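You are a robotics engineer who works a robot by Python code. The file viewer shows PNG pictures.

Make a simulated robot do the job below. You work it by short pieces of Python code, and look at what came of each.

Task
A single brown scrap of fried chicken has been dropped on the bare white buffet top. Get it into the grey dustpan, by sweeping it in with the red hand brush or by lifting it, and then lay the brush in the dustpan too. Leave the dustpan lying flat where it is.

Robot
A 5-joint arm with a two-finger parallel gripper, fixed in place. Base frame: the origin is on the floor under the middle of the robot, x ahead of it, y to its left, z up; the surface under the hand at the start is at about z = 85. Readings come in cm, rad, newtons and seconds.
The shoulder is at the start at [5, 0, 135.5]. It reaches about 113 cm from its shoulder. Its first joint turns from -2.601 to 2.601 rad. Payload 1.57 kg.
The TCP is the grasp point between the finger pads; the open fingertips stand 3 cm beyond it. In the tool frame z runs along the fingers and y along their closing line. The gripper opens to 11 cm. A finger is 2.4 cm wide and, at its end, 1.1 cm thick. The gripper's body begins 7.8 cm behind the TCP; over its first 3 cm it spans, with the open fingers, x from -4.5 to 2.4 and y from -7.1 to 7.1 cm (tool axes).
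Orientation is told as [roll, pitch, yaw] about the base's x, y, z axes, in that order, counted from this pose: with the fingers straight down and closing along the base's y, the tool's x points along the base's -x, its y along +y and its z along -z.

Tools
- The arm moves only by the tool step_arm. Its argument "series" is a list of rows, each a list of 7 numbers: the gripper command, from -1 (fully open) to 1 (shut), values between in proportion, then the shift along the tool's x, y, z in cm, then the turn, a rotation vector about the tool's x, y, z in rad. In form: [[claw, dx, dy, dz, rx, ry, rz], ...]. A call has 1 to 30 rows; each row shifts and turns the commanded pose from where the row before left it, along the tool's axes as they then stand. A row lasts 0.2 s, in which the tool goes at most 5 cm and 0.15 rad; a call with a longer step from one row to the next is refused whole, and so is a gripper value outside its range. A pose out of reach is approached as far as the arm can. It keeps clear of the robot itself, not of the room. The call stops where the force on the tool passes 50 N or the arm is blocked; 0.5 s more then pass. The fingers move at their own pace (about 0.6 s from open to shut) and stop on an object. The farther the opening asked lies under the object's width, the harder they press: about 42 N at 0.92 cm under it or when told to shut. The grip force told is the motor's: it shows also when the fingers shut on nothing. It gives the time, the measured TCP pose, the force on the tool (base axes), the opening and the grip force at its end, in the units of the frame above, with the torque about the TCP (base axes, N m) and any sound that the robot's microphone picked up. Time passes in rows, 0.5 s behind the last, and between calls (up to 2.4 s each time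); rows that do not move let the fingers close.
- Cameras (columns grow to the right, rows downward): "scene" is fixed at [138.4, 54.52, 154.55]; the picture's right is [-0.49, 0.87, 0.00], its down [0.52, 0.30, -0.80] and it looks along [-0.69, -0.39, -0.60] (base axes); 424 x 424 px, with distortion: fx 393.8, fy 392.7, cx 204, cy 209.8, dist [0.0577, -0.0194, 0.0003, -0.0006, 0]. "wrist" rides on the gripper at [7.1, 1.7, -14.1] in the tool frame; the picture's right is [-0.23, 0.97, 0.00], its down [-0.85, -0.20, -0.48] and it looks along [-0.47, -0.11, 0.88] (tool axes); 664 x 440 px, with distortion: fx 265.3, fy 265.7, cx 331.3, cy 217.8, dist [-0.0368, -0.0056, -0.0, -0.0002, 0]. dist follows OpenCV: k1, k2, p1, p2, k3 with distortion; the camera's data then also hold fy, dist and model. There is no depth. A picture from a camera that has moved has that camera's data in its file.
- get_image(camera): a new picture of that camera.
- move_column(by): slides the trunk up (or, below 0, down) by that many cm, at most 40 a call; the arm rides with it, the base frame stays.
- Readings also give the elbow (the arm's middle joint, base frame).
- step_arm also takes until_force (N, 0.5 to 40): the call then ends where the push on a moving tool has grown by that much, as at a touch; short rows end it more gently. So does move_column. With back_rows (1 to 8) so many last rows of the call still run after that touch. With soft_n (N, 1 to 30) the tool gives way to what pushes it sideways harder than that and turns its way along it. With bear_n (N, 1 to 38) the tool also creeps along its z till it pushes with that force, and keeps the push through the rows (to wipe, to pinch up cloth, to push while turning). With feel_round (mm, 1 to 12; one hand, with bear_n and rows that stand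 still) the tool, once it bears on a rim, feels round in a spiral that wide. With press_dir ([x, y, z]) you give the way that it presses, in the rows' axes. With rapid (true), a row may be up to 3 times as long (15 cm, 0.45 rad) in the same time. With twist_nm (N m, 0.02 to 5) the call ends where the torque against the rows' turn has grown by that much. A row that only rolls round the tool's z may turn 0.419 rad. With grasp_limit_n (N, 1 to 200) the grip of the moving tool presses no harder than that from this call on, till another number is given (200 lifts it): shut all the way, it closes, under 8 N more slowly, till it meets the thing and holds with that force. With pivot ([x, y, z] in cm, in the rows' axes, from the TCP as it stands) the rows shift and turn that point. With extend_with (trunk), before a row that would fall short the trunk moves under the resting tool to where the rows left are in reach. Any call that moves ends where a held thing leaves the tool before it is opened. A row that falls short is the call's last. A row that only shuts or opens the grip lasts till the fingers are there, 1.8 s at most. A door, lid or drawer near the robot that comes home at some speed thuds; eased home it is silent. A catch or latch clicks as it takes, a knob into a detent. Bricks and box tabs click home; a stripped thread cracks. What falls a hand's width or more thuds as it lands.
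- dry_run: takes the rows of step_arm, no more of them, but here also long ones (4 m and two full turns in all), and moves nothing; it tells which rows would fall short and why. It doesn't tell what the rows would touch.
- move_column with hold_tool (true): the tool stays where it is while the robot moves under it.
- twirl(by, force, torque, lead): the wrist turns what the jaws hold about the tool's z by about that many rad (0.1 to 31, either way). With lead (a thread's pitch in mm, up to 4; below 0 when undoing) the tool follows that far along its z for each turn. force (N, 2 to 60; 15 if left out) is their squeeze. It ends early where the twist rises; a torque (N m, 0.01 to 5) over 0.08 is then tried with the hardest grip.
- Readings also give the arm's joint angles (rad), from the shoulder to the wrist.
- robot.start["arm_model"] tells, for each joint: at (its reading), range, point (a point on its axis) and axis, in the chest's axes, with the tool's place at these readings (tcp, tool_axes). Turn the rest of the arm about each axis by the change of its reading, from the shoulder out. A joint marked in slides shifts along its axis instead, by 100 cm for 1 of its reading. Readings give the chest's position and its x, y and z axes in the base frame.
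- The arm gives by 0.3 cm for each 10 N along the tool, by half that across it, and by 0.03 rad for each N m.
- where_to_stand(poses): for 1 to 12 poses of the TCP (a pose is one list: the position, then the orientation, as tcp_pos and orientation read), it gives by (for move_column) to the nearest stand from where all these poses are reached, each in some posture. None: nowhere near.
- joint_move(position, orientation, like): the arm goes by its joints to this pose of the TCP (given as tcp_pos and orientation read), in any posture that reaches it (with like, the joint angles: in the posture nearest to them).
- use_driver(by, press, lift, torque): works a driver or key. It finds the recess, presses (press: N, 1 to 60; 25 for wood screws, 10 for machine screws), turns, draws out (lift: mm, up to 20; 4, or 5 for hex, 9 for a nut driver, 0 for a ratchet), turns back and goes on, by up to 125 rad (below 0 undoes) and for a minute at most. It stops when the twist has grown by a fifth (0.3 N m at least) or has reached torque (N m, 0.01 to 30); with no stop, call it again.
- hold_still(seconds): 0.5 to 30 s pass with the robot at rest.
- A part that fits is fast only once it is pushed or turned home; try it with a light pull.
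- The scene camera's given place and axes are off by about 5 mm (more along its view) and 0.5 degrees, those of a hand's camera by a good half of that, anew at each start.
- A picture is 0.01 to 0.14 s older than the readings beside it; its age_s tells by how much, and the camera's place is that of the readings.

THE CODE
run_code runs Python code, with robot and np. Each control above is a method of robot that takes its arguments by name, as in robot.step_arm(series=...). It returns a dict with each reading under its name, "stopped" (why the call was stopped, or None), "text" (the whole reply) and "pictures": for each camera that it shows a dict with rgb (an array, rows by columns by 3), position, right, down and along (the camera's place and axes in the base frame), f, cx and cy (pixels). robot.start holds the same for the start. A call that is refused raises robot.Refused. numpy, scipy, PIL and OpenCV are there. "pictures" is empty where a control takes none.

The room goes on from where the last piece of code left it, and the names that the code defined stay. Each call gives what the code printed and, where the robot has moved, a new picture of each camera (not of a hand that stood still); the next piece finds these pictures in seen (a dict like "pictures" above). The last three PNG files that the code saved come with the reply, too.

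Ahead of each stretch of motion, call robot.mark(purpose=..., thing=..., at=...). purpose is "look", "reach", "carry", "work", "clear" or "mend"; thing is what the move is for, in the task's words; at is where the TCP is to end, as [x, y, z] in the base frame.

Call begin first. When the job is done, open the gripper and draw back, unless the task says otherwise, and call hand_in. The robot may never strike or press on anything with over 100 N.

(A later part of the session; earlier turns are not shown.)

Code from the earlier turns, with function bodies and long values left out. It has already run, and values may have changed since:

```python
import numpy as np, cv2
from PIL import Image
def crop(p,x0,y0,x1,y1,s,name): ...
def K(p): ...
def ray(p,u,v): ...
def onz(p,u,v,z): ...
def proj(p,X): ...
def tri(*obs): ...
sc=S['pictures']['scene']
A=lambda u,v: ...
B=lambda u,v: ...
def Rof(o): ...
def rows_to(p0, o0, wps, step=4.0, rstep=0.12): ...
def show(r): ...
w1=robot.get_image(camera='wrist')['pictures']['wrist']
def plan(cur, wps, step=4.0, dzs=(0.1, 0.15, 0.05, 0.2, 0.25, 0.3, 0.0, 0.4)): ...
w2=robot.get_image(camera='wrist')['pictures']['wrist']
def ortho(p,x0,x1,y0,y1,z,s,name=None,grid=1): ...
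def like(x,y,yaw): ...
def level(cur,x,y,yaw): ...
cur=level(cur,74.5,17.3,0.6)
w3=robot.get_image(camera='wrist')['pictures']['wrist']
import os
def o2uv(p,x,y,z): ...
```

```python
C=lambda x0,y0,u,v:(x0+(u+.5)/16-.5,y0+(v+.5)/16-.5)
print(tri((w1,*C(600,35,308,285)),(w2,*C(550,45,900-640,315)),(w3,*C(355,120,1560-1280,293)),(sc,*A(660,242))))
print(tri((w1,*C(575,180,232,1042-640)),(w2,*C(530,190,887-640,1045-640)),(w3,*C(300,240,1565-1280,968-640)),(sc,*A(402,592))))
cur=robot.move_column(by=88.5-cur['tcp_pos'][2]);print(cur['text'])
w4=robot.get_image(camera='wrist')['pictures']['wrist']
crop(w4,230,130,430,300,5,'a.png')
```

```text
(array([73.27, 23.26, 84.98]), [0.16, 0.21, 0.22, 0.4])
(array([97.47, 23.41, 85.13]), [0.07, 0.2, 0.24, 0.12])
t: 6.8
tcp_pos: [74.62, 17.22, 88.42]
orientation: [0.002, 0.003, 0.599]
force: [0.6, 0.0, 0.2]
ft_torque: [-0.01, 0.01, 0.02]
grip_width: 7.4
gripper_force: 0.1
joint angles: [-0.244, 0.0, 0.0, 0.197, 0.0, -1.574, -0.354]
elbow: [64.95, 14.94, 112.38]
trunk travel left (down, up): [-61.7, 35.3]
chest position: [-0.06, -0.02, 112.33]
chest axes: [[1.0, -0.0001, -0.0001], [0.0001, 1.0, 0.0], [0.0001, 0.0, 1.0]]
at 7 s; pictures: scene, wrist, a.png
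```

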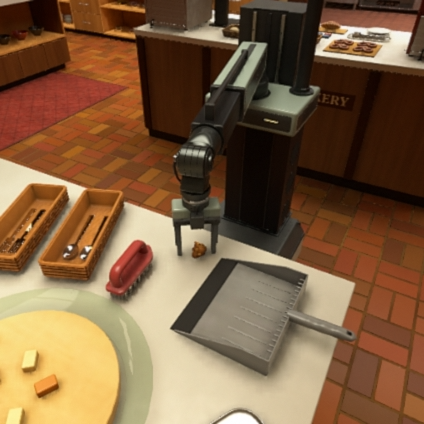

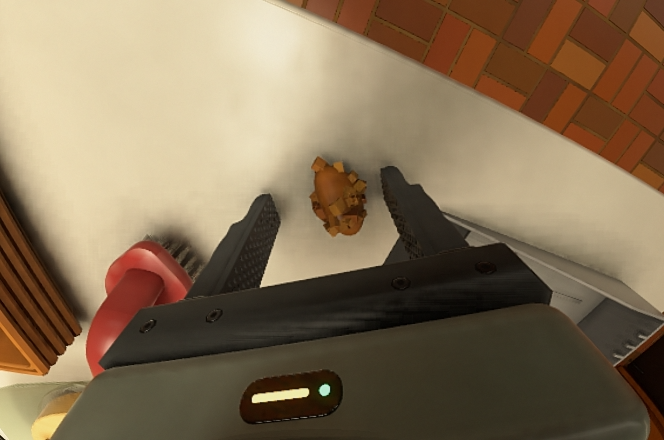

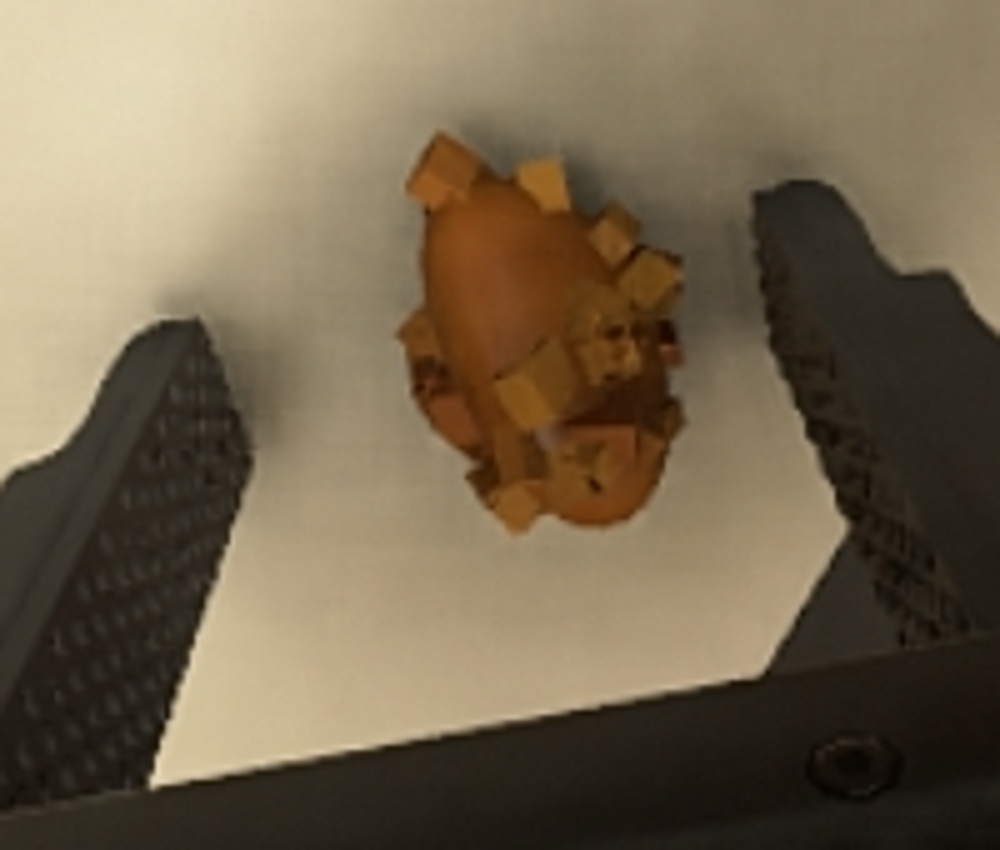

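```python
cur=robot.step_arm(series=[[1,0,0,0,0,0,0]],grasp_limit_n=10);print(cur['text'])
w5=robot.get_image(camera='wrist')['pictures']['wrist']
crop(w5,230,130,430,300,5,'a.png')
```

```text
t: 10.1
tcp_pos: [74.59, 17.19, 88.41]
orientation: [0.002, -0.001, 0.599]
force: [-0.6, 0.1, 0.6]
mean force: [0.02, 0.01, 0.18]
ft_torque: [0.02, -0.01, -0.01]
grip_width: 3.42
gripper_force: 8.8
joint angles: [-0.243, 0.0, 0.0, 0.195, 0.002, -1.569, -0.356]
elbow: [64.82, 14.57, 112.2]
joints allow a turn about the tool's z of: [3.316, -2.618]
trunk travel left (down, up): [-61.7, 35.3]
chest position: [-0.07, -0.02, 112.32]
chest axes: [[1.0, -0.0001, 0.0], [0.0001, 1.0, 0.0], [0.0, 0.0, 1.0]]
at 10 s; pictures: scene, wrist, a.png
```

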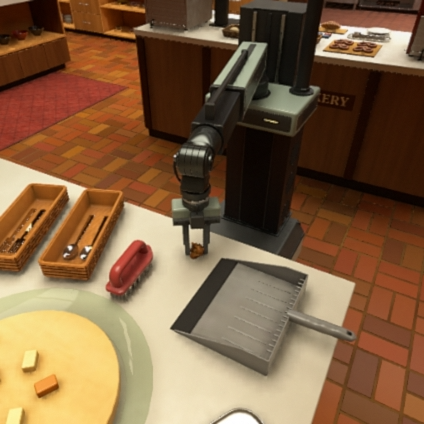

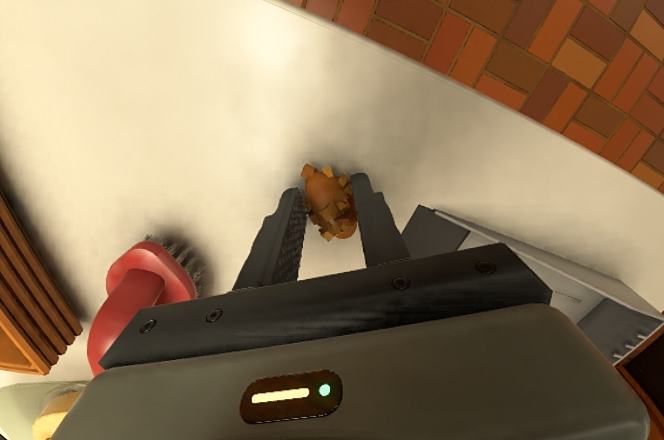

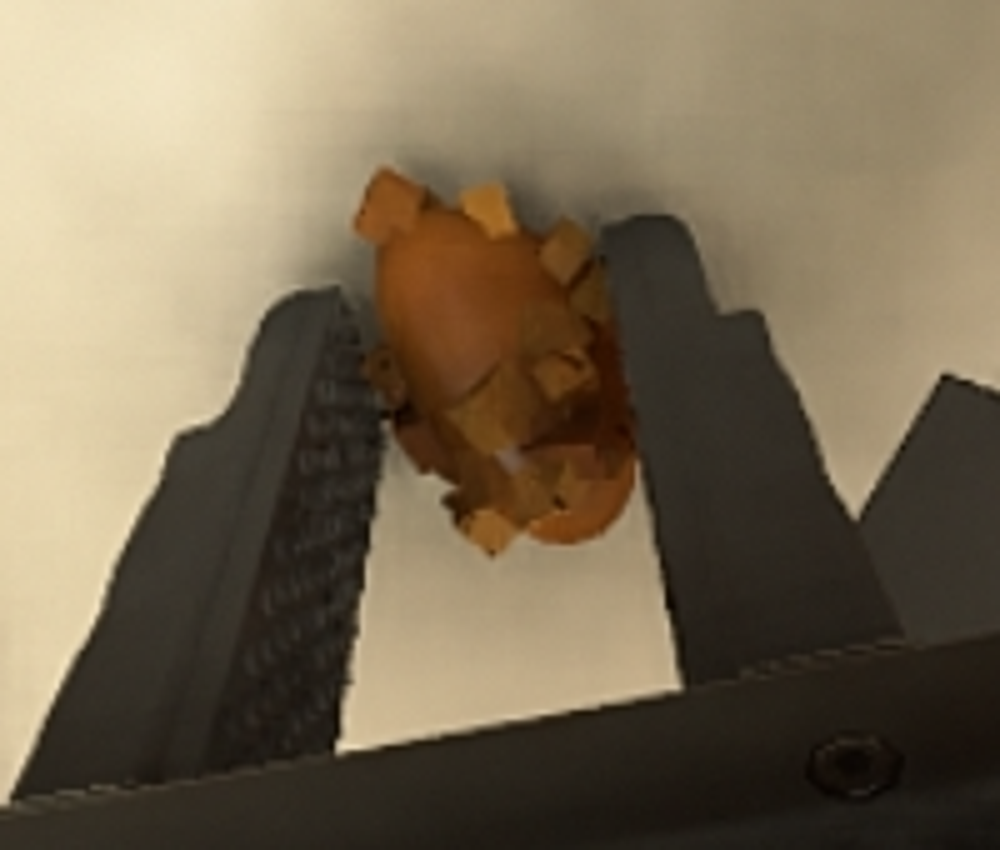

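```python
robot.mark(purpose='carry',thing='scrap of fried chicken',at=[79.5,39.0,88.8])
cur=robot.move_column(by=7);show(cur)
assert cur['grip_width']>2.5 and not cur['stopped']
w6=robot.get_image(camera='wrist')['pictures']['wrist']
cur=level(cur,79.5,39.0,0.85);print(cur['text'])
w7=robot.get_image(camera='wrist')['pictures']['wrist']
ortho(w7,68,102,18,52,85.2,25,'a.png',grid=2);
Image.fromarray(w6['rgb']).save('b.png')
```

```text
{'stopped': None, 't': 11.5, 'tcp_pos': [74.62, 17.19, 95.58], 'orientation': [0.002, -0.001, 0.599], 'force': [-0.1, -1.0, -0.9], 'grip_width': 3.38, 'gripper_force': 6.7, 'joint angles': [-0.243, 0.0, 0.0, 0.197, 0.002, -1.569, -0.356]}
t: 13.0
tcp_pos: [79.53, 39.02, 95.47]
orientation: [0.0, 0.004, 0.846]
force: [0.8, 0.2, 0.0]
ft_torque: [-0.01, -0.03, -0.03]
grip_width: 3.38
gripper_force: 7.2
joint angles: [-0.482, 0.0, 0.0, 0.321, 0.0, -1.573, -0.365]
elbow: [70.92, 34.21, 119.05]
trunk travel left (down, up): [-68.7, 28.3]
chest position: [0.08, -0.02, 119.21]
chest axes: [[1.0, -0.0001, -0.0001], [0.0001, 1.0, 0.0], [0.0001, 0.0, 1.0]]
at 13 s; pictures: scene, wrist, a.png, b.png
```

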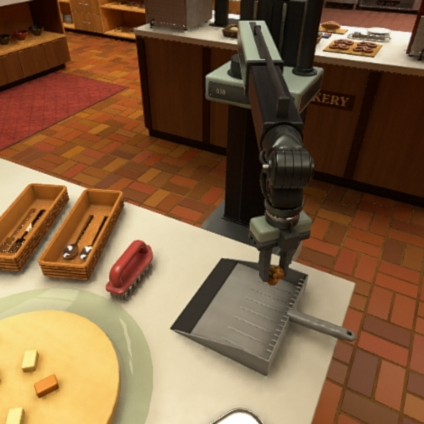

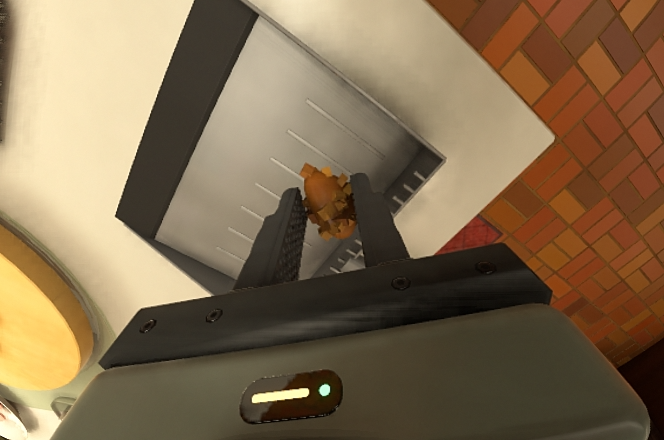

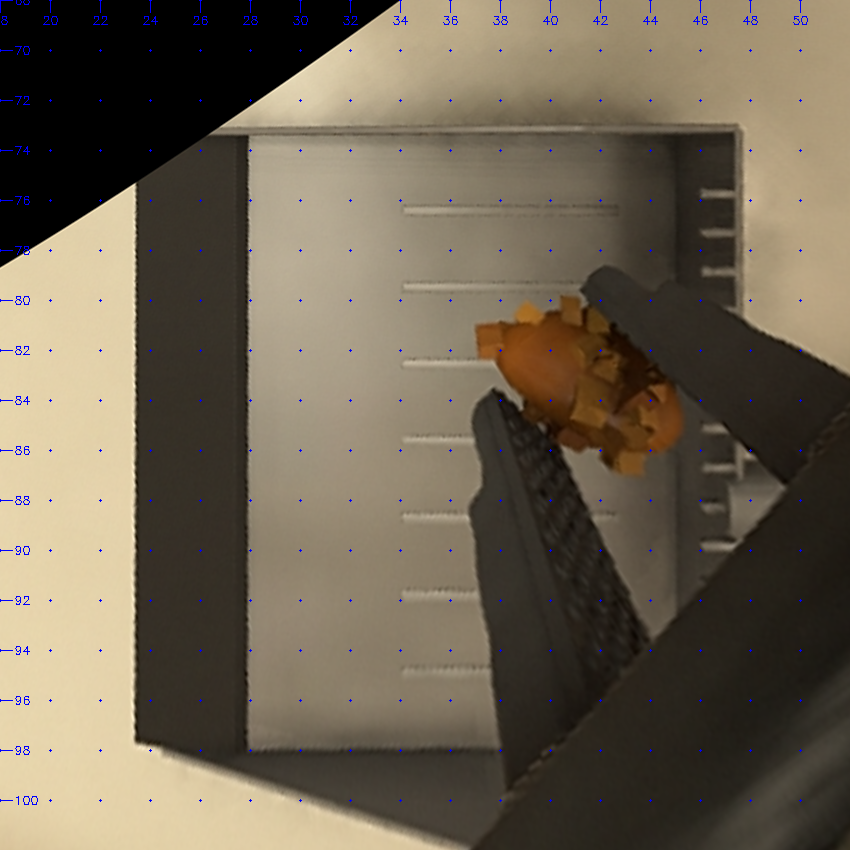

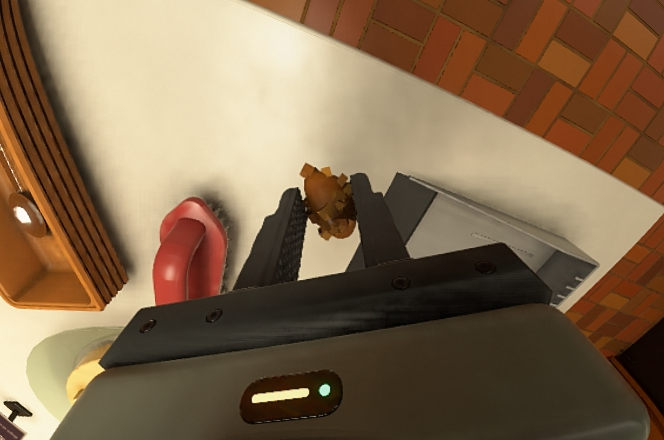

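```python
a=ortho(w2,70,100,22,42,85.2,30,grid=2);b=ortho(w7,70,100,22,42,85.2,30,grid=2);c=ortho(w6,70,100,22,42,85.2,30,grid=2)
Image.fromarray(np.hstack([a,b,c])).save('a.png')
```

```text
at 13 s; pictures: a.png
```

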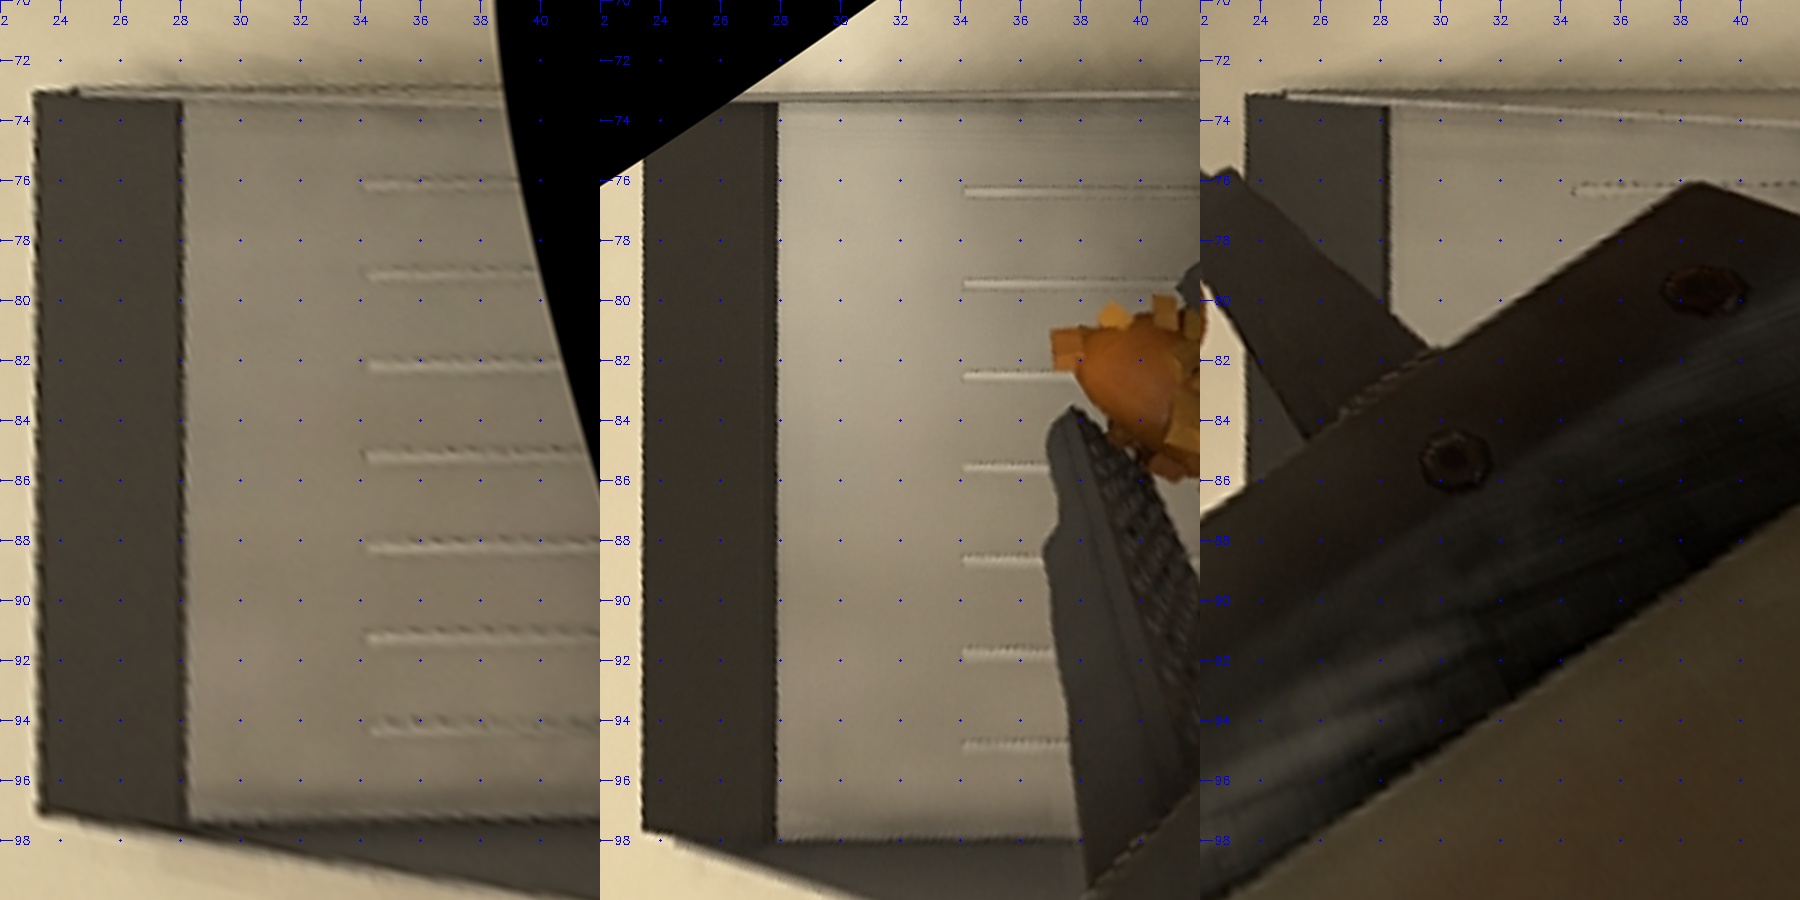

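```python
cur=robot.move_column(by=88.85-cur['tcp_pos'][2]);show(cur)
assert not cur['stopped']
robot.mark(purpose='clear',thing='scrap of fried chicken',at=[79.5,39.0,100])
cur=robot.step_arm(series=[[0,0,0,0,0,0,0]]);show(cur)
w8=robot.get_image(camera='wrist')['pictures']['wrist']
Image.fromarray(w8['rgb']).save('b.png')
assert cur['grip_width']>4.8
cur=robot.move_column(by=100-cur['tcp_pos'][2]);show(cur)
w9=robot.get_image(camera='wrist')['pictures']['wrist']
ortho(w9,68,102,18,52,86.5,25,'a.png',grid=2);
```

```text
{'stopped': None, 't': 14.3, 'tcp_pos': [79.51, 38.97, 88.89], 'orientation': [0.0, 0.0, 0.847], 'force': [-0.7, -0.3, -0.2], 'grip_width': 3.46, 'gripper_force': 8.5, 'joint angles': [-0.482, 0.0, 0.0, 0.321, 0.0, -1.569, -0.365]}
{'stopped': None, 't': 15.0, 'tcp_pos': [79.52, 38.98, 88.9], 'orientation': [0.0, 0.002, 0.847], 'force': [-0.1, 0.3, -0.3], 'grip_width': 5.52, 'gripper_force': 0.0, 'joint angles': [-0.482, 0.0, 0.0, 0.321, 0.0, -1.571, -0.365]}
{'stopped': None, 't': 16.6, 'tcp_pos': [79.45, 39.03, 100.03], 'orientation': [0.0, 0.0, 0.847], 'force': [-0.1, 0.1, -0.1], 'grip_width': 5.52, 'gripper_force': 0.1, 'joint angles': [-0.482, 0.0, 0.0, 0.321, 0.0, -1.571, -0.365]}
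at 17 s; pictures: scene, wrist, b.png, a.png
```

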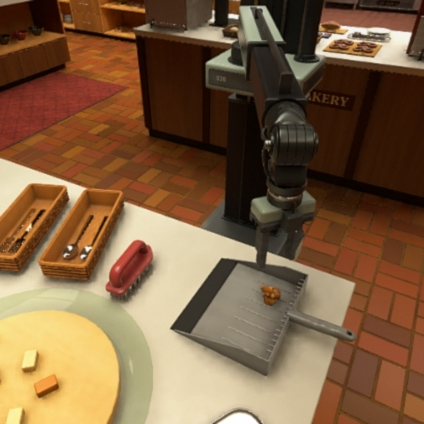

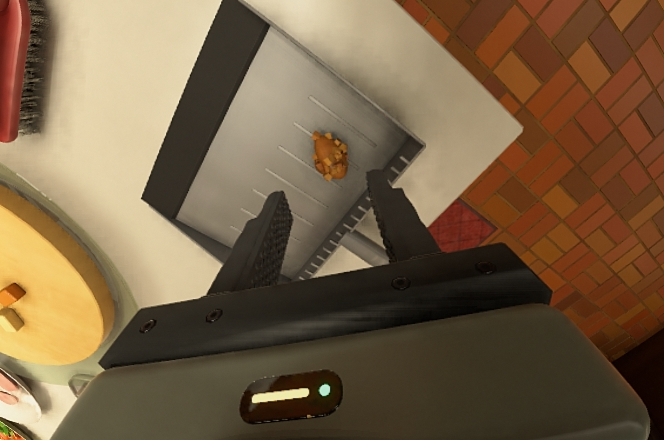

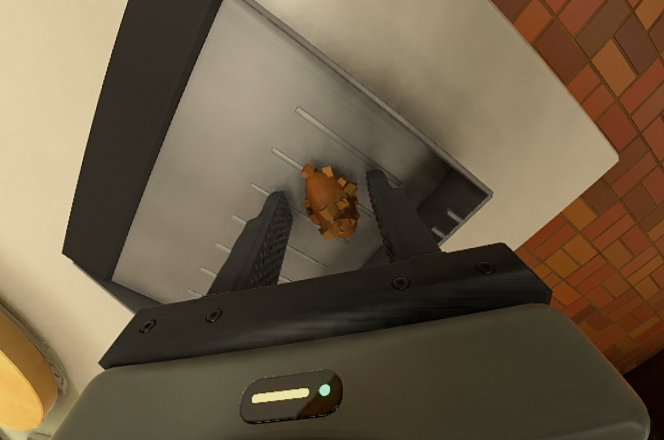

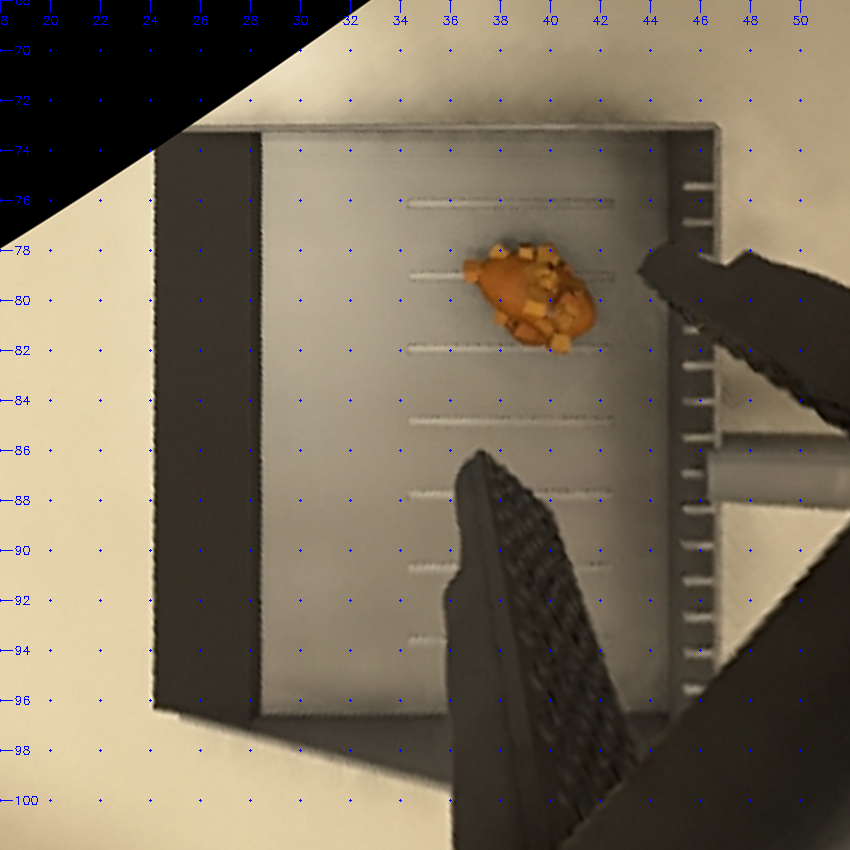

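```python
Image.fromarray(np.hstack([ortho(p,78,102,1,14,92.0,30,grid=2) for p in (w1,w2,w3,w6,sc)])).save('a.png')
Image.fromarray(np.hstack([ortho(p,78,102,1,14,88.3,30,grid=2) for p in (w1,w2,w3,w6,sc)])).save('b.png')
```

```text
at 17 s; pictures: a.png, b.png
```

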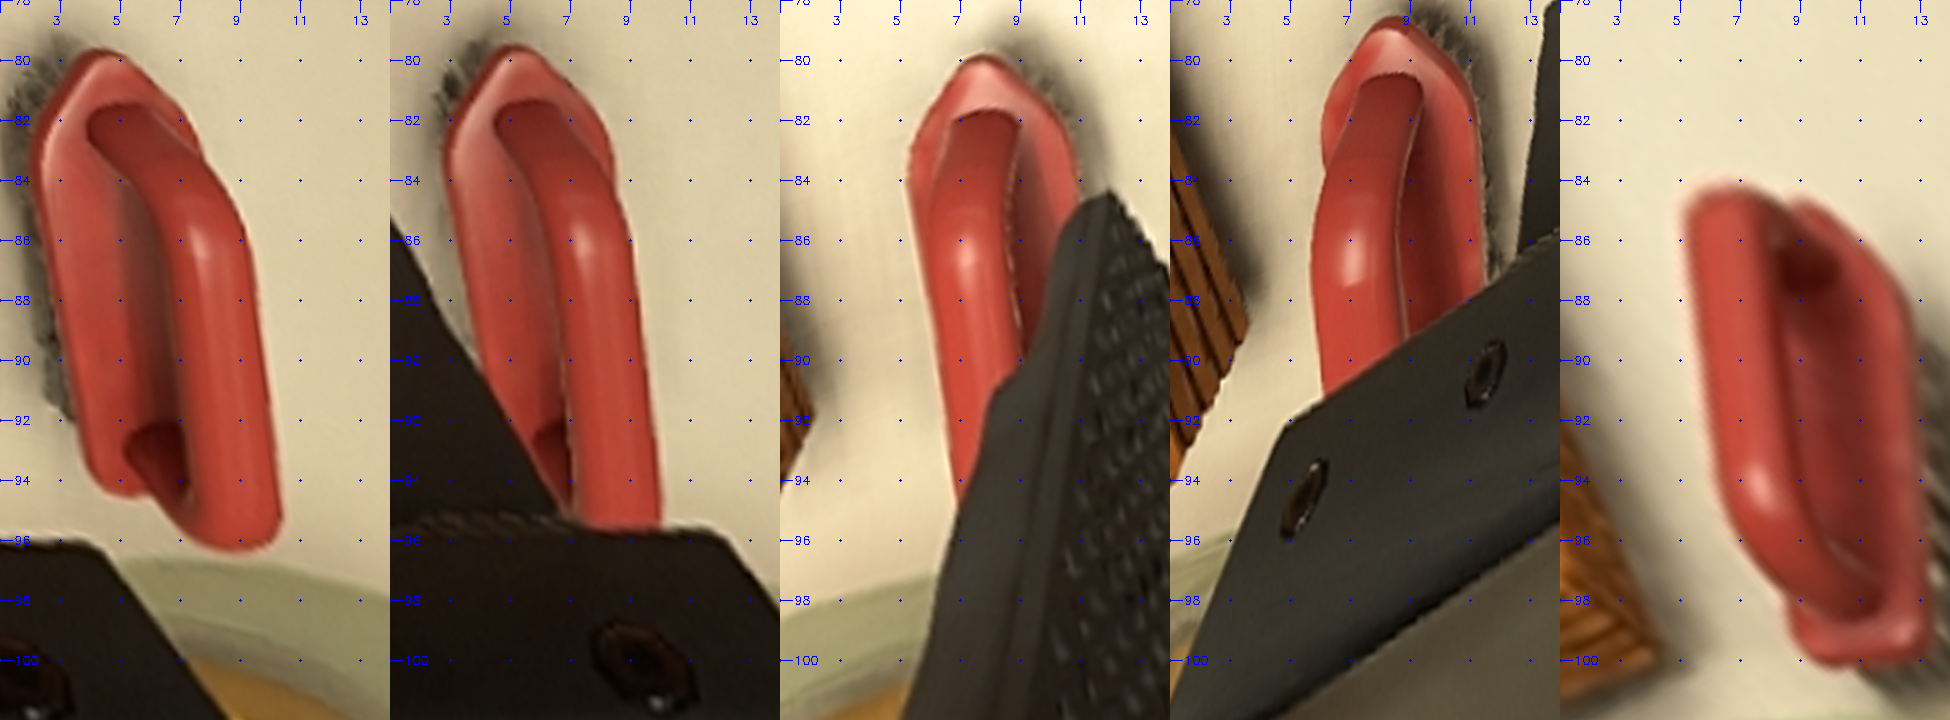

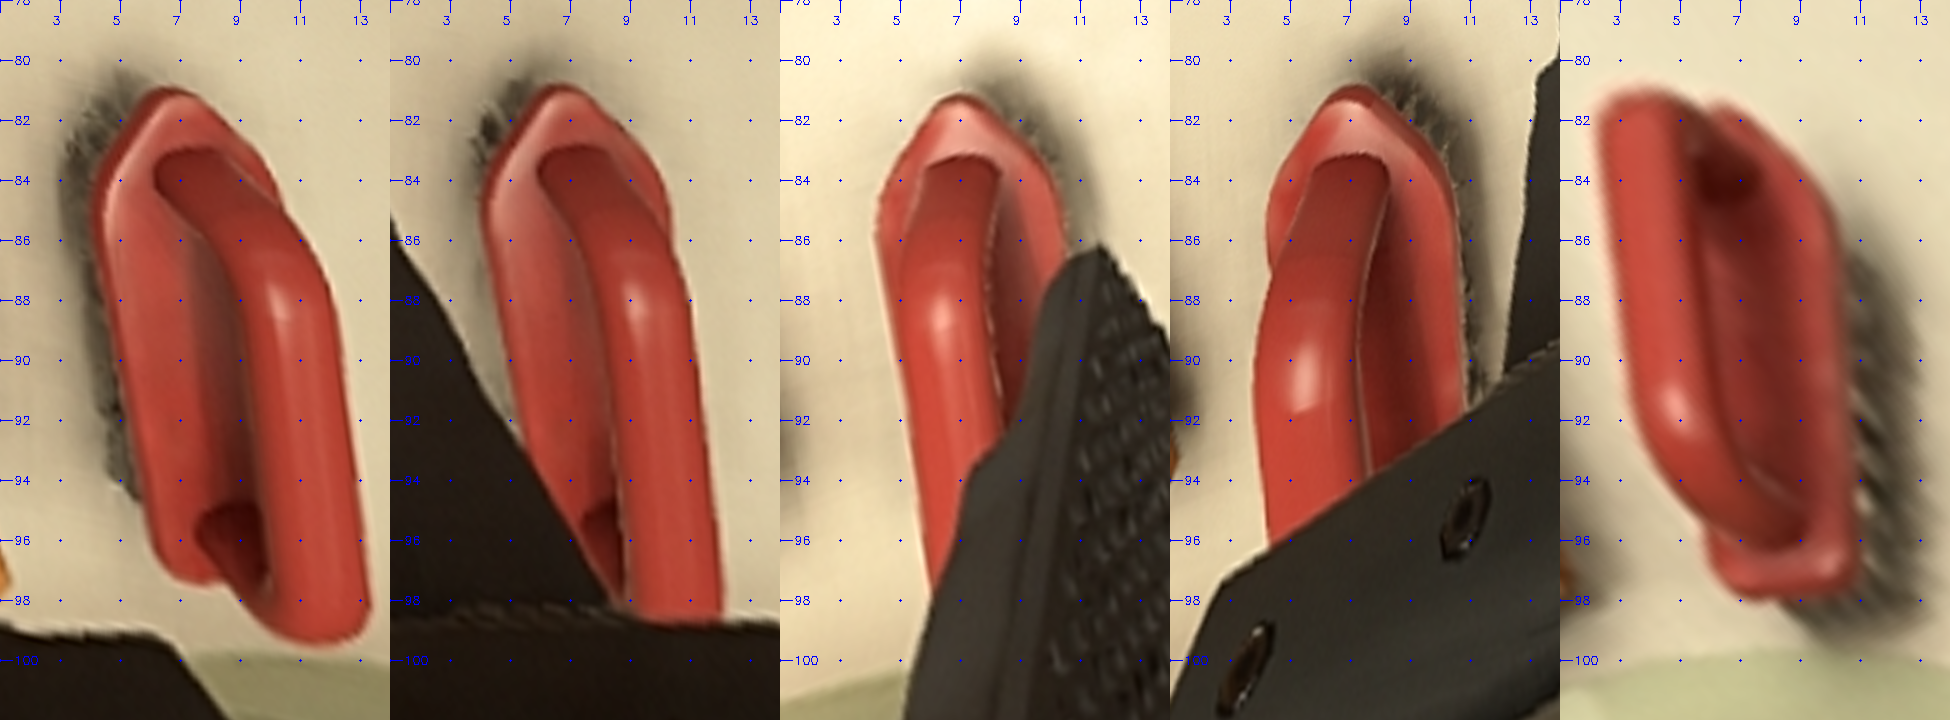

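```python
robot.mark(purpose='reach',thing='red hand brush',at=[89.7,7.85,93.1])
cur=level(cur,89.7,7.85,0.1);print(cur['text'])
w10=robot.get_image(camera='wrist')['pictures']['wrist']
Image.fromarray(np.hstack([ortho(w10,78,102,1,14,z,35,grid=1) for z in (92.8,88.7)])).save('a.png')
```

```text
t: 18.3
tcp_pos: [89.72, 7.81, 99.82]
orientation: [0.001, -0.004, 0.104]
force: [-1.1, 0.6, 1.0]
ft_torque: [-0.02, 0.0, 0.02]
grip_width: 5.52
gripper_force: 0.1
joint angles: [-0.091, 0.0, 0.0, 0.33, 0.002, -1.567, -0.014]
elbow: [79.74, 6.73, 123.73]
trunk travel left (down, up): [-73.2, 23.8]
chest position: [0.04, -0.06, 123.67]
chest axes: [[1.0, 0.0, -0.0001], [0.0, 1.0, 0.0], [0.0001, 0.0, 1.0]]
at 18 s; pictures: scene, wrist, a.png
```

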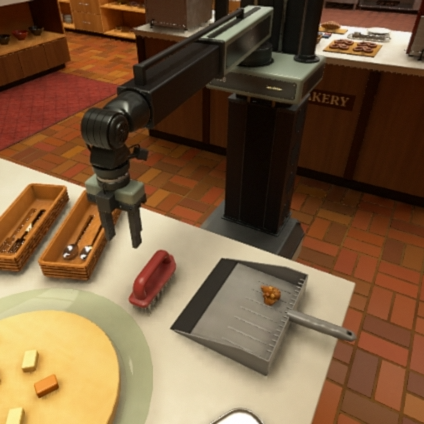

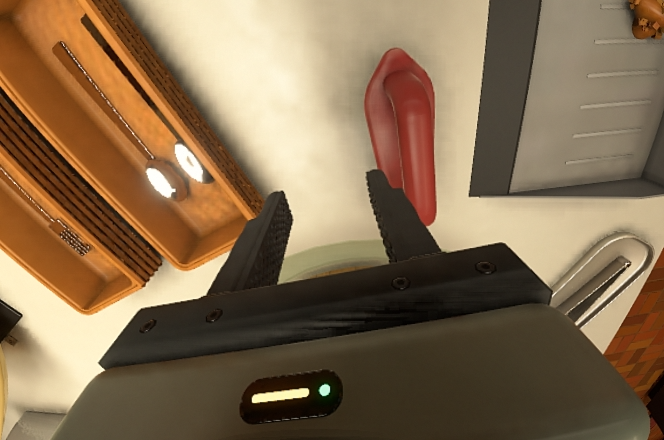

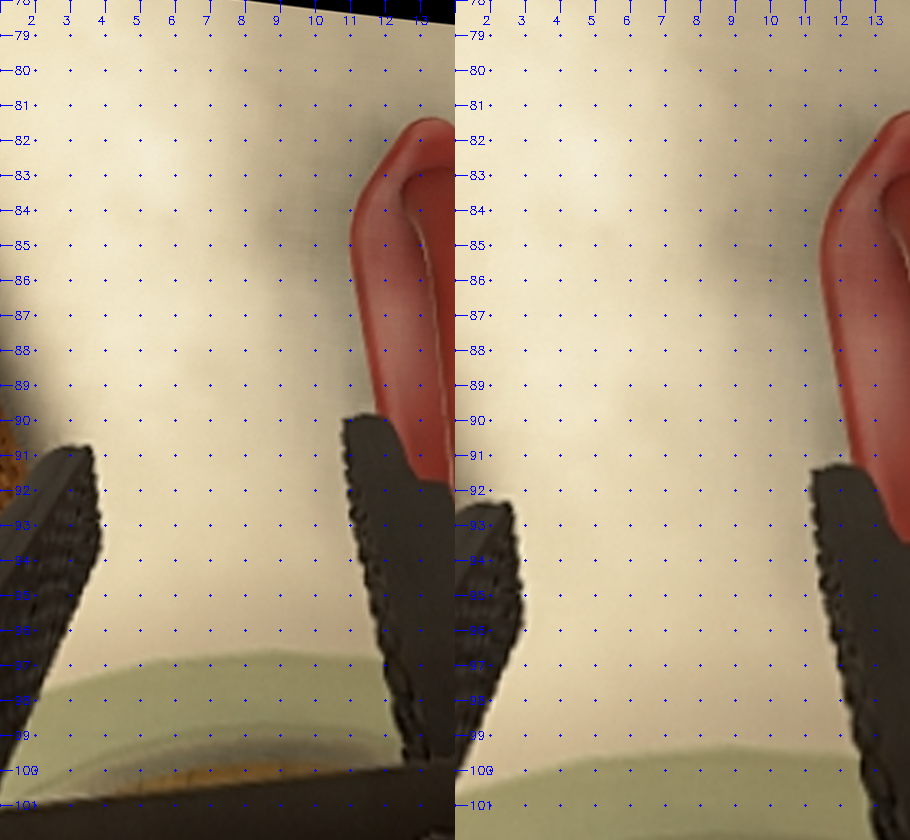

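```python
w11=robot.get_image(camera='wrist')['pictures']['wrist'];s11=robot.get_image(camera='scene')['pictures']['scene']
print(np.abs(w11['rgb'].astype(int)-w10['rgb']).mean())
Image.fromarray(np.hstack([ortho(p,78,102,8,22,z,32,grid=1) for z in (92.8,88.7) for p in (w11,s11)])).save('a.png')
Image.fromarray(np.hstack([cv2.resize(p['rgb'][170:424,0:380],None,fx=2.5,fy=2.5,interpolation=cv2.INTER_CUBIC) for p in (sc,s11)])).save('b.png')
```

```text
3.345542396860168
at 18 s; pictures: a.png, b.png
```

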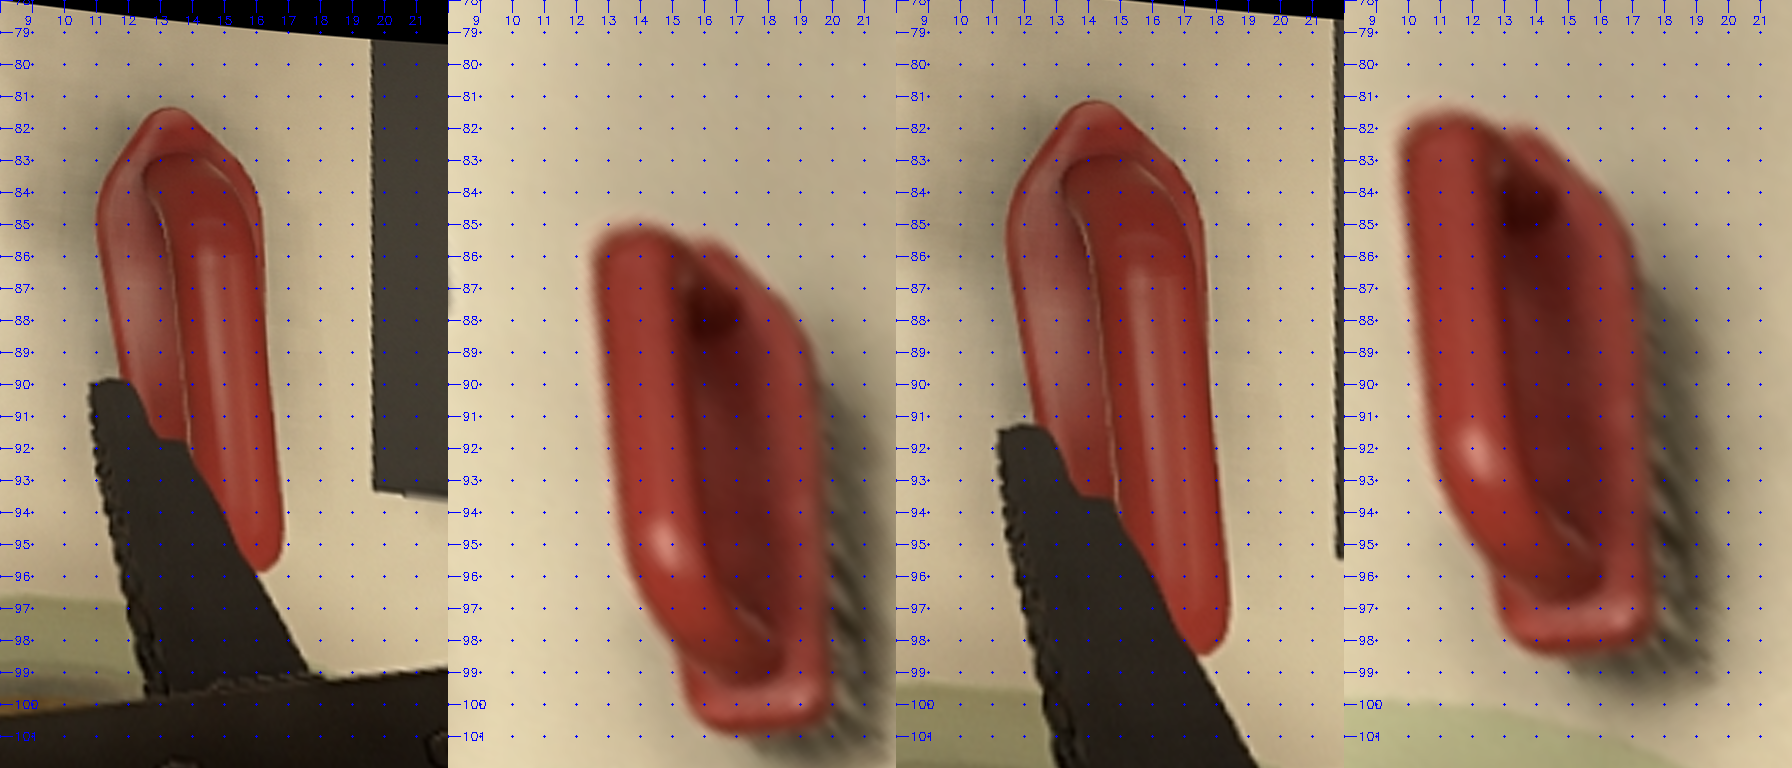

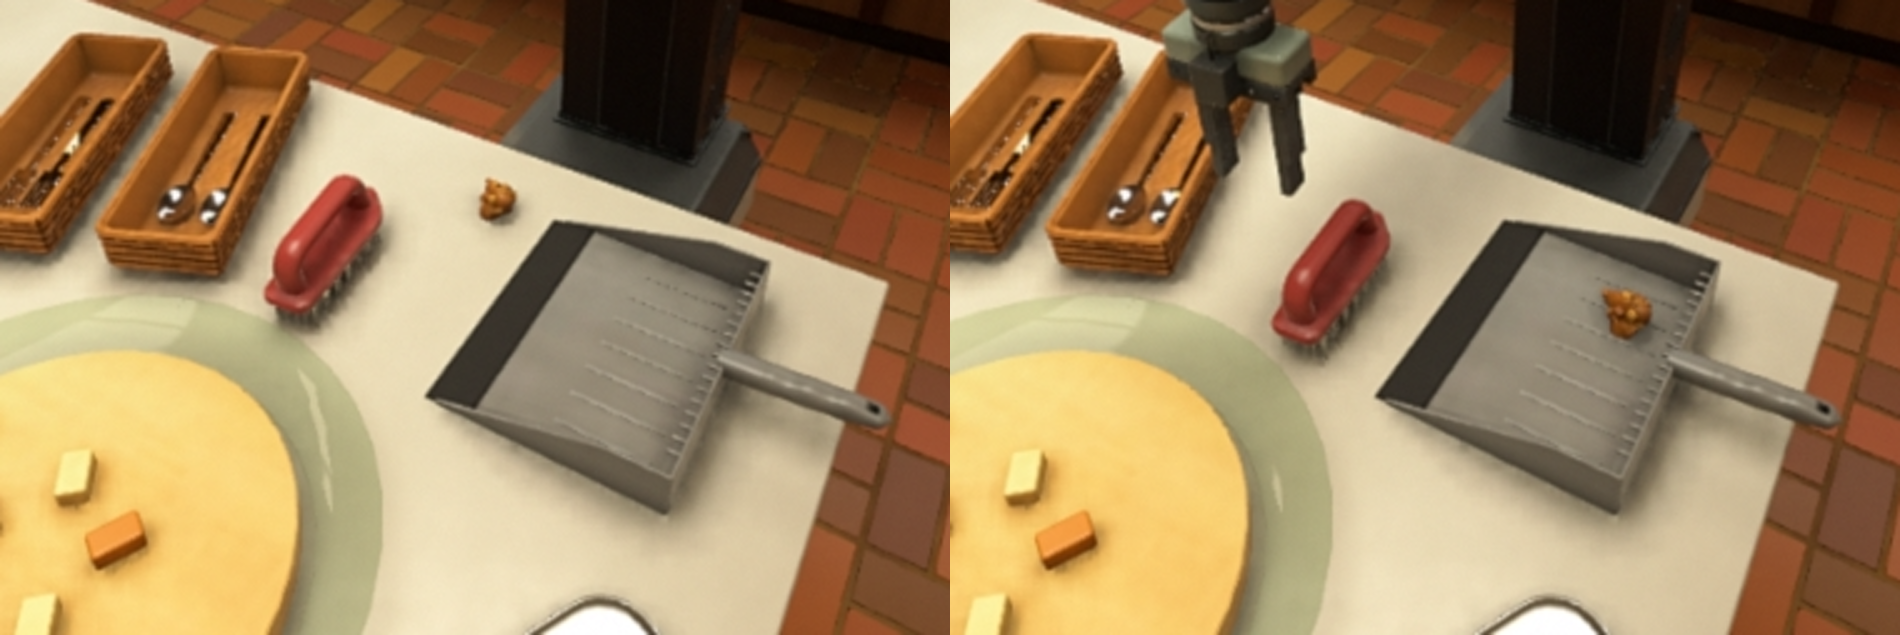

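```python
robot.mark(purpose='reach',thing='red hand brush',at=[89.8,14.95,93.1])
cur=level(cur,89.8,14.95,0.09);show(cur)
w12=robot.get_image(camera='wrist')['pictures']['wrist']
Image.fromarray(np.hstack([ortho(w12,78,102,8,22,z,32,grid=1) for z in (92.8,88.7)])).save('a.png')
```

```text
{'stopped': None, 't': 19.2, 'tcp_pos': [89.87, 14.92, 99.89], 'orientation': [-0.004, 0.001, 0.086], 'force': [0.4, -0.9, 0.5], 'grip_width': 5.52, 'gripper_force': 0.0, 'joint angles': [-0.176, 0.0, 0.0, 0.342, -0.003, -1.571, 0.089]}
at 19 s; pictures: scene, wrist, a.png
```

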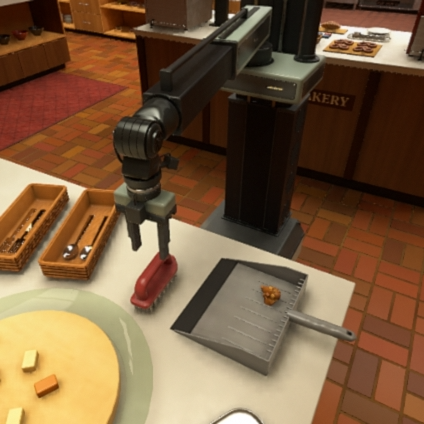

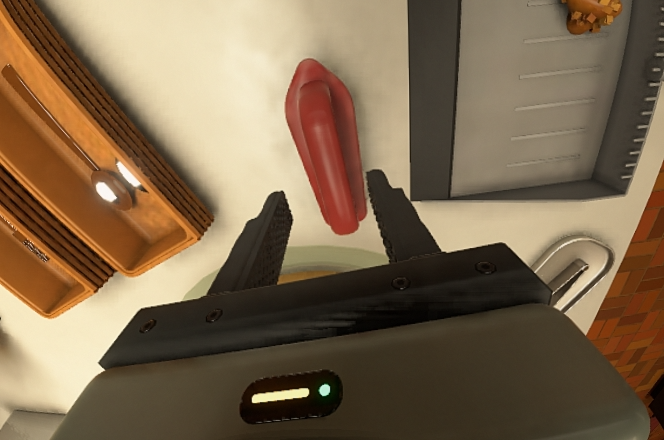

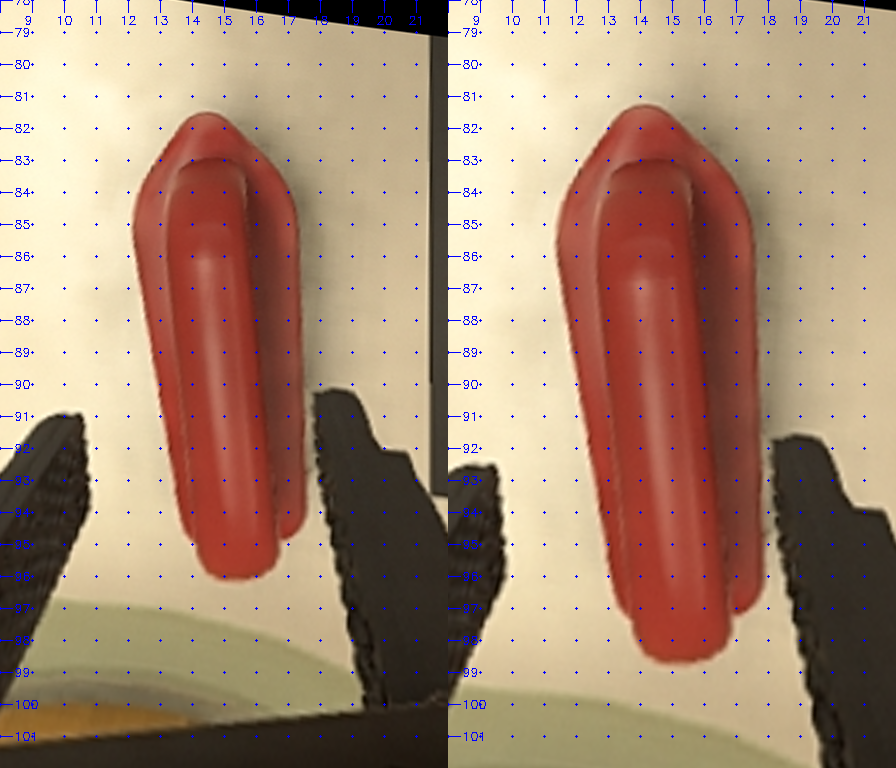

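```python
cur=robot.move_column(by=93.0-cur['tcp_pos'][2]);show(cur)
w13=robot.get_image(camera='wrist')['pictures']['wrist']
ortho(w13,78,102,8,22,92.8,32,'a.png',grid=1);
```

```text
{'stopped': None, 't': 20.6, 'tcp_pos': [89.72, 14.97, 92.98], 'orientation': [-0.002, -0.001, 0.087], 'force': [0.1, 0.1, -0.4], 'grip_width': 5.52, 'gripper_force': 0.0, 'joint angles': [-0.175, 0.0, 0.0, 0.34, -0.002, -1.569, 0.087]}
at 21 s; pictures: scene, wrist, a.png
```

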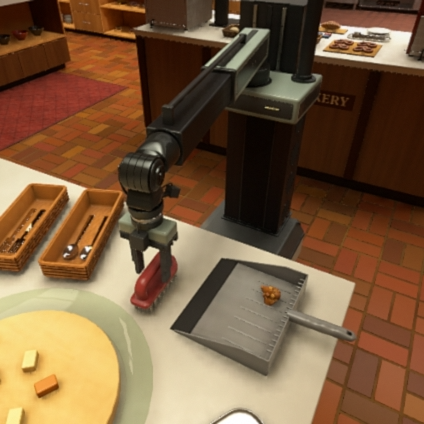

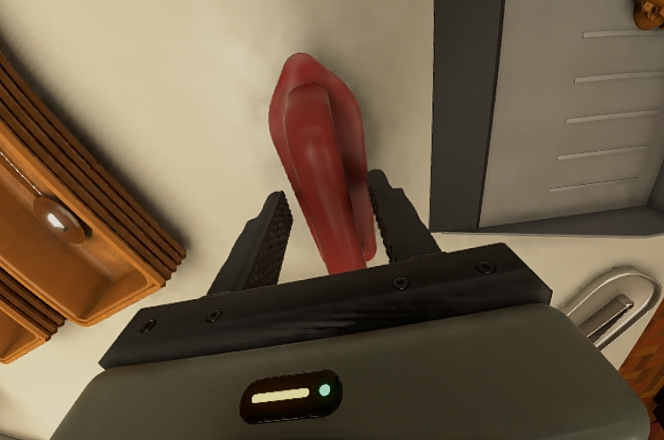

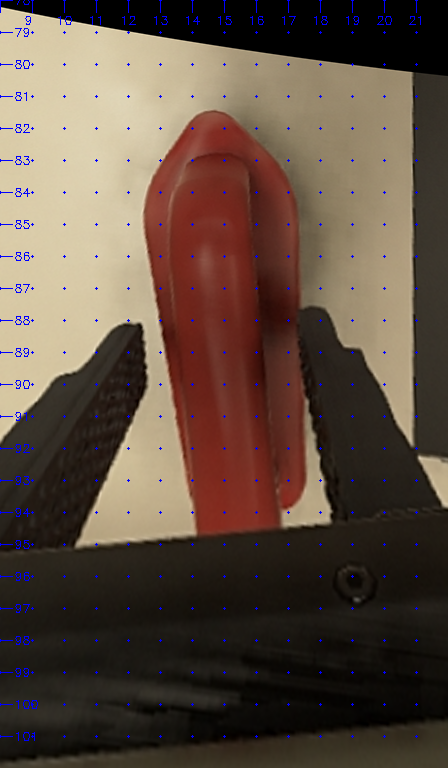

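```python
cur=robot.step_arm(series=[[1,0,0,0,0,0,0]],grasp_limit_n=35);show(cur)
zg=cur['tcp_pos'][2]
assert 1.8<cur['grip_width']<3.2
robot.mark(purpose='carry',thing='red hand brush',at=[87.3,33.2,93.4])
cur=robot.move_column(by=5);show(cur)
assert 1.8<cur['grip_width']<3.2 and not cur['stopped']
cur=level(cur,87.3,33.2,0.05);print(cur['text'])
w14=robot.get_image(camera='wrist')['pictures']['wrist'];s14=robot.get_image(camera='scene')['pictures']['scene']
Image.fromarray(np.hstack([ortho(w14,70,102,20,48,z,25,grid=2) for z in (85.5,88.7+cur['tcp_pos'][2]-zg)])).save('a.png')
crop(s14,150,210,370,400,5,'b.png')
```

```text
{'stopped': None, 't': 21.9, 'tcp_pos': [89.75, 14.99, 92.97], 'orientation': [-0.002, -0.001, 0.087], 'force': [0.0, -0.6, -0.7], 'grip_width': 2.54, 'gripper_force': 33.4, 'joint angles': [-0.175, 0.0, 0.0, 0.34, -0.002, -1.569, 0.087]}
{'stopped': None, 't': 23.1, 'tcp_pos': [89.86, 14.88, 97.89], 'orientation': [-0.002, -0.001, 0.087], 'force': [-0.7, -0.3, -1.4], 'grip_width': 2.54, 'gripper_force': 34.0, 'joint angles': [-0.175, 0.0, 0.0, 0.34, -0.002, -1.569, 0.087]}
t: 24.3
tcp_pos: [87.35, 33.25, 98.0]
orientation: [0.005, -0.001, 0.053]
force: [0.0, 0.4, -2.1]
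ft_torque: [0.01, 0.0, 0.01]
grip_width: 2.54
gripper_force: 33.6
joint angles: [-0.384, 0.0, 0.0, 0.367, 0.002, -1.567, 0.328]
elbow: [78.06, 29.44, 121.59]
trunk travel left (down, up): [-71.3, 25.7]
chest position: [0.19, 0.1, 121.87]
chest axes: [[1.0, 0.0, -0.0003], [0.0, 1.0, -0.0001], [0.0003, 0.0001, 1.0]]
at 24 s; pictures: scene, wrist, a.png, b.png
```

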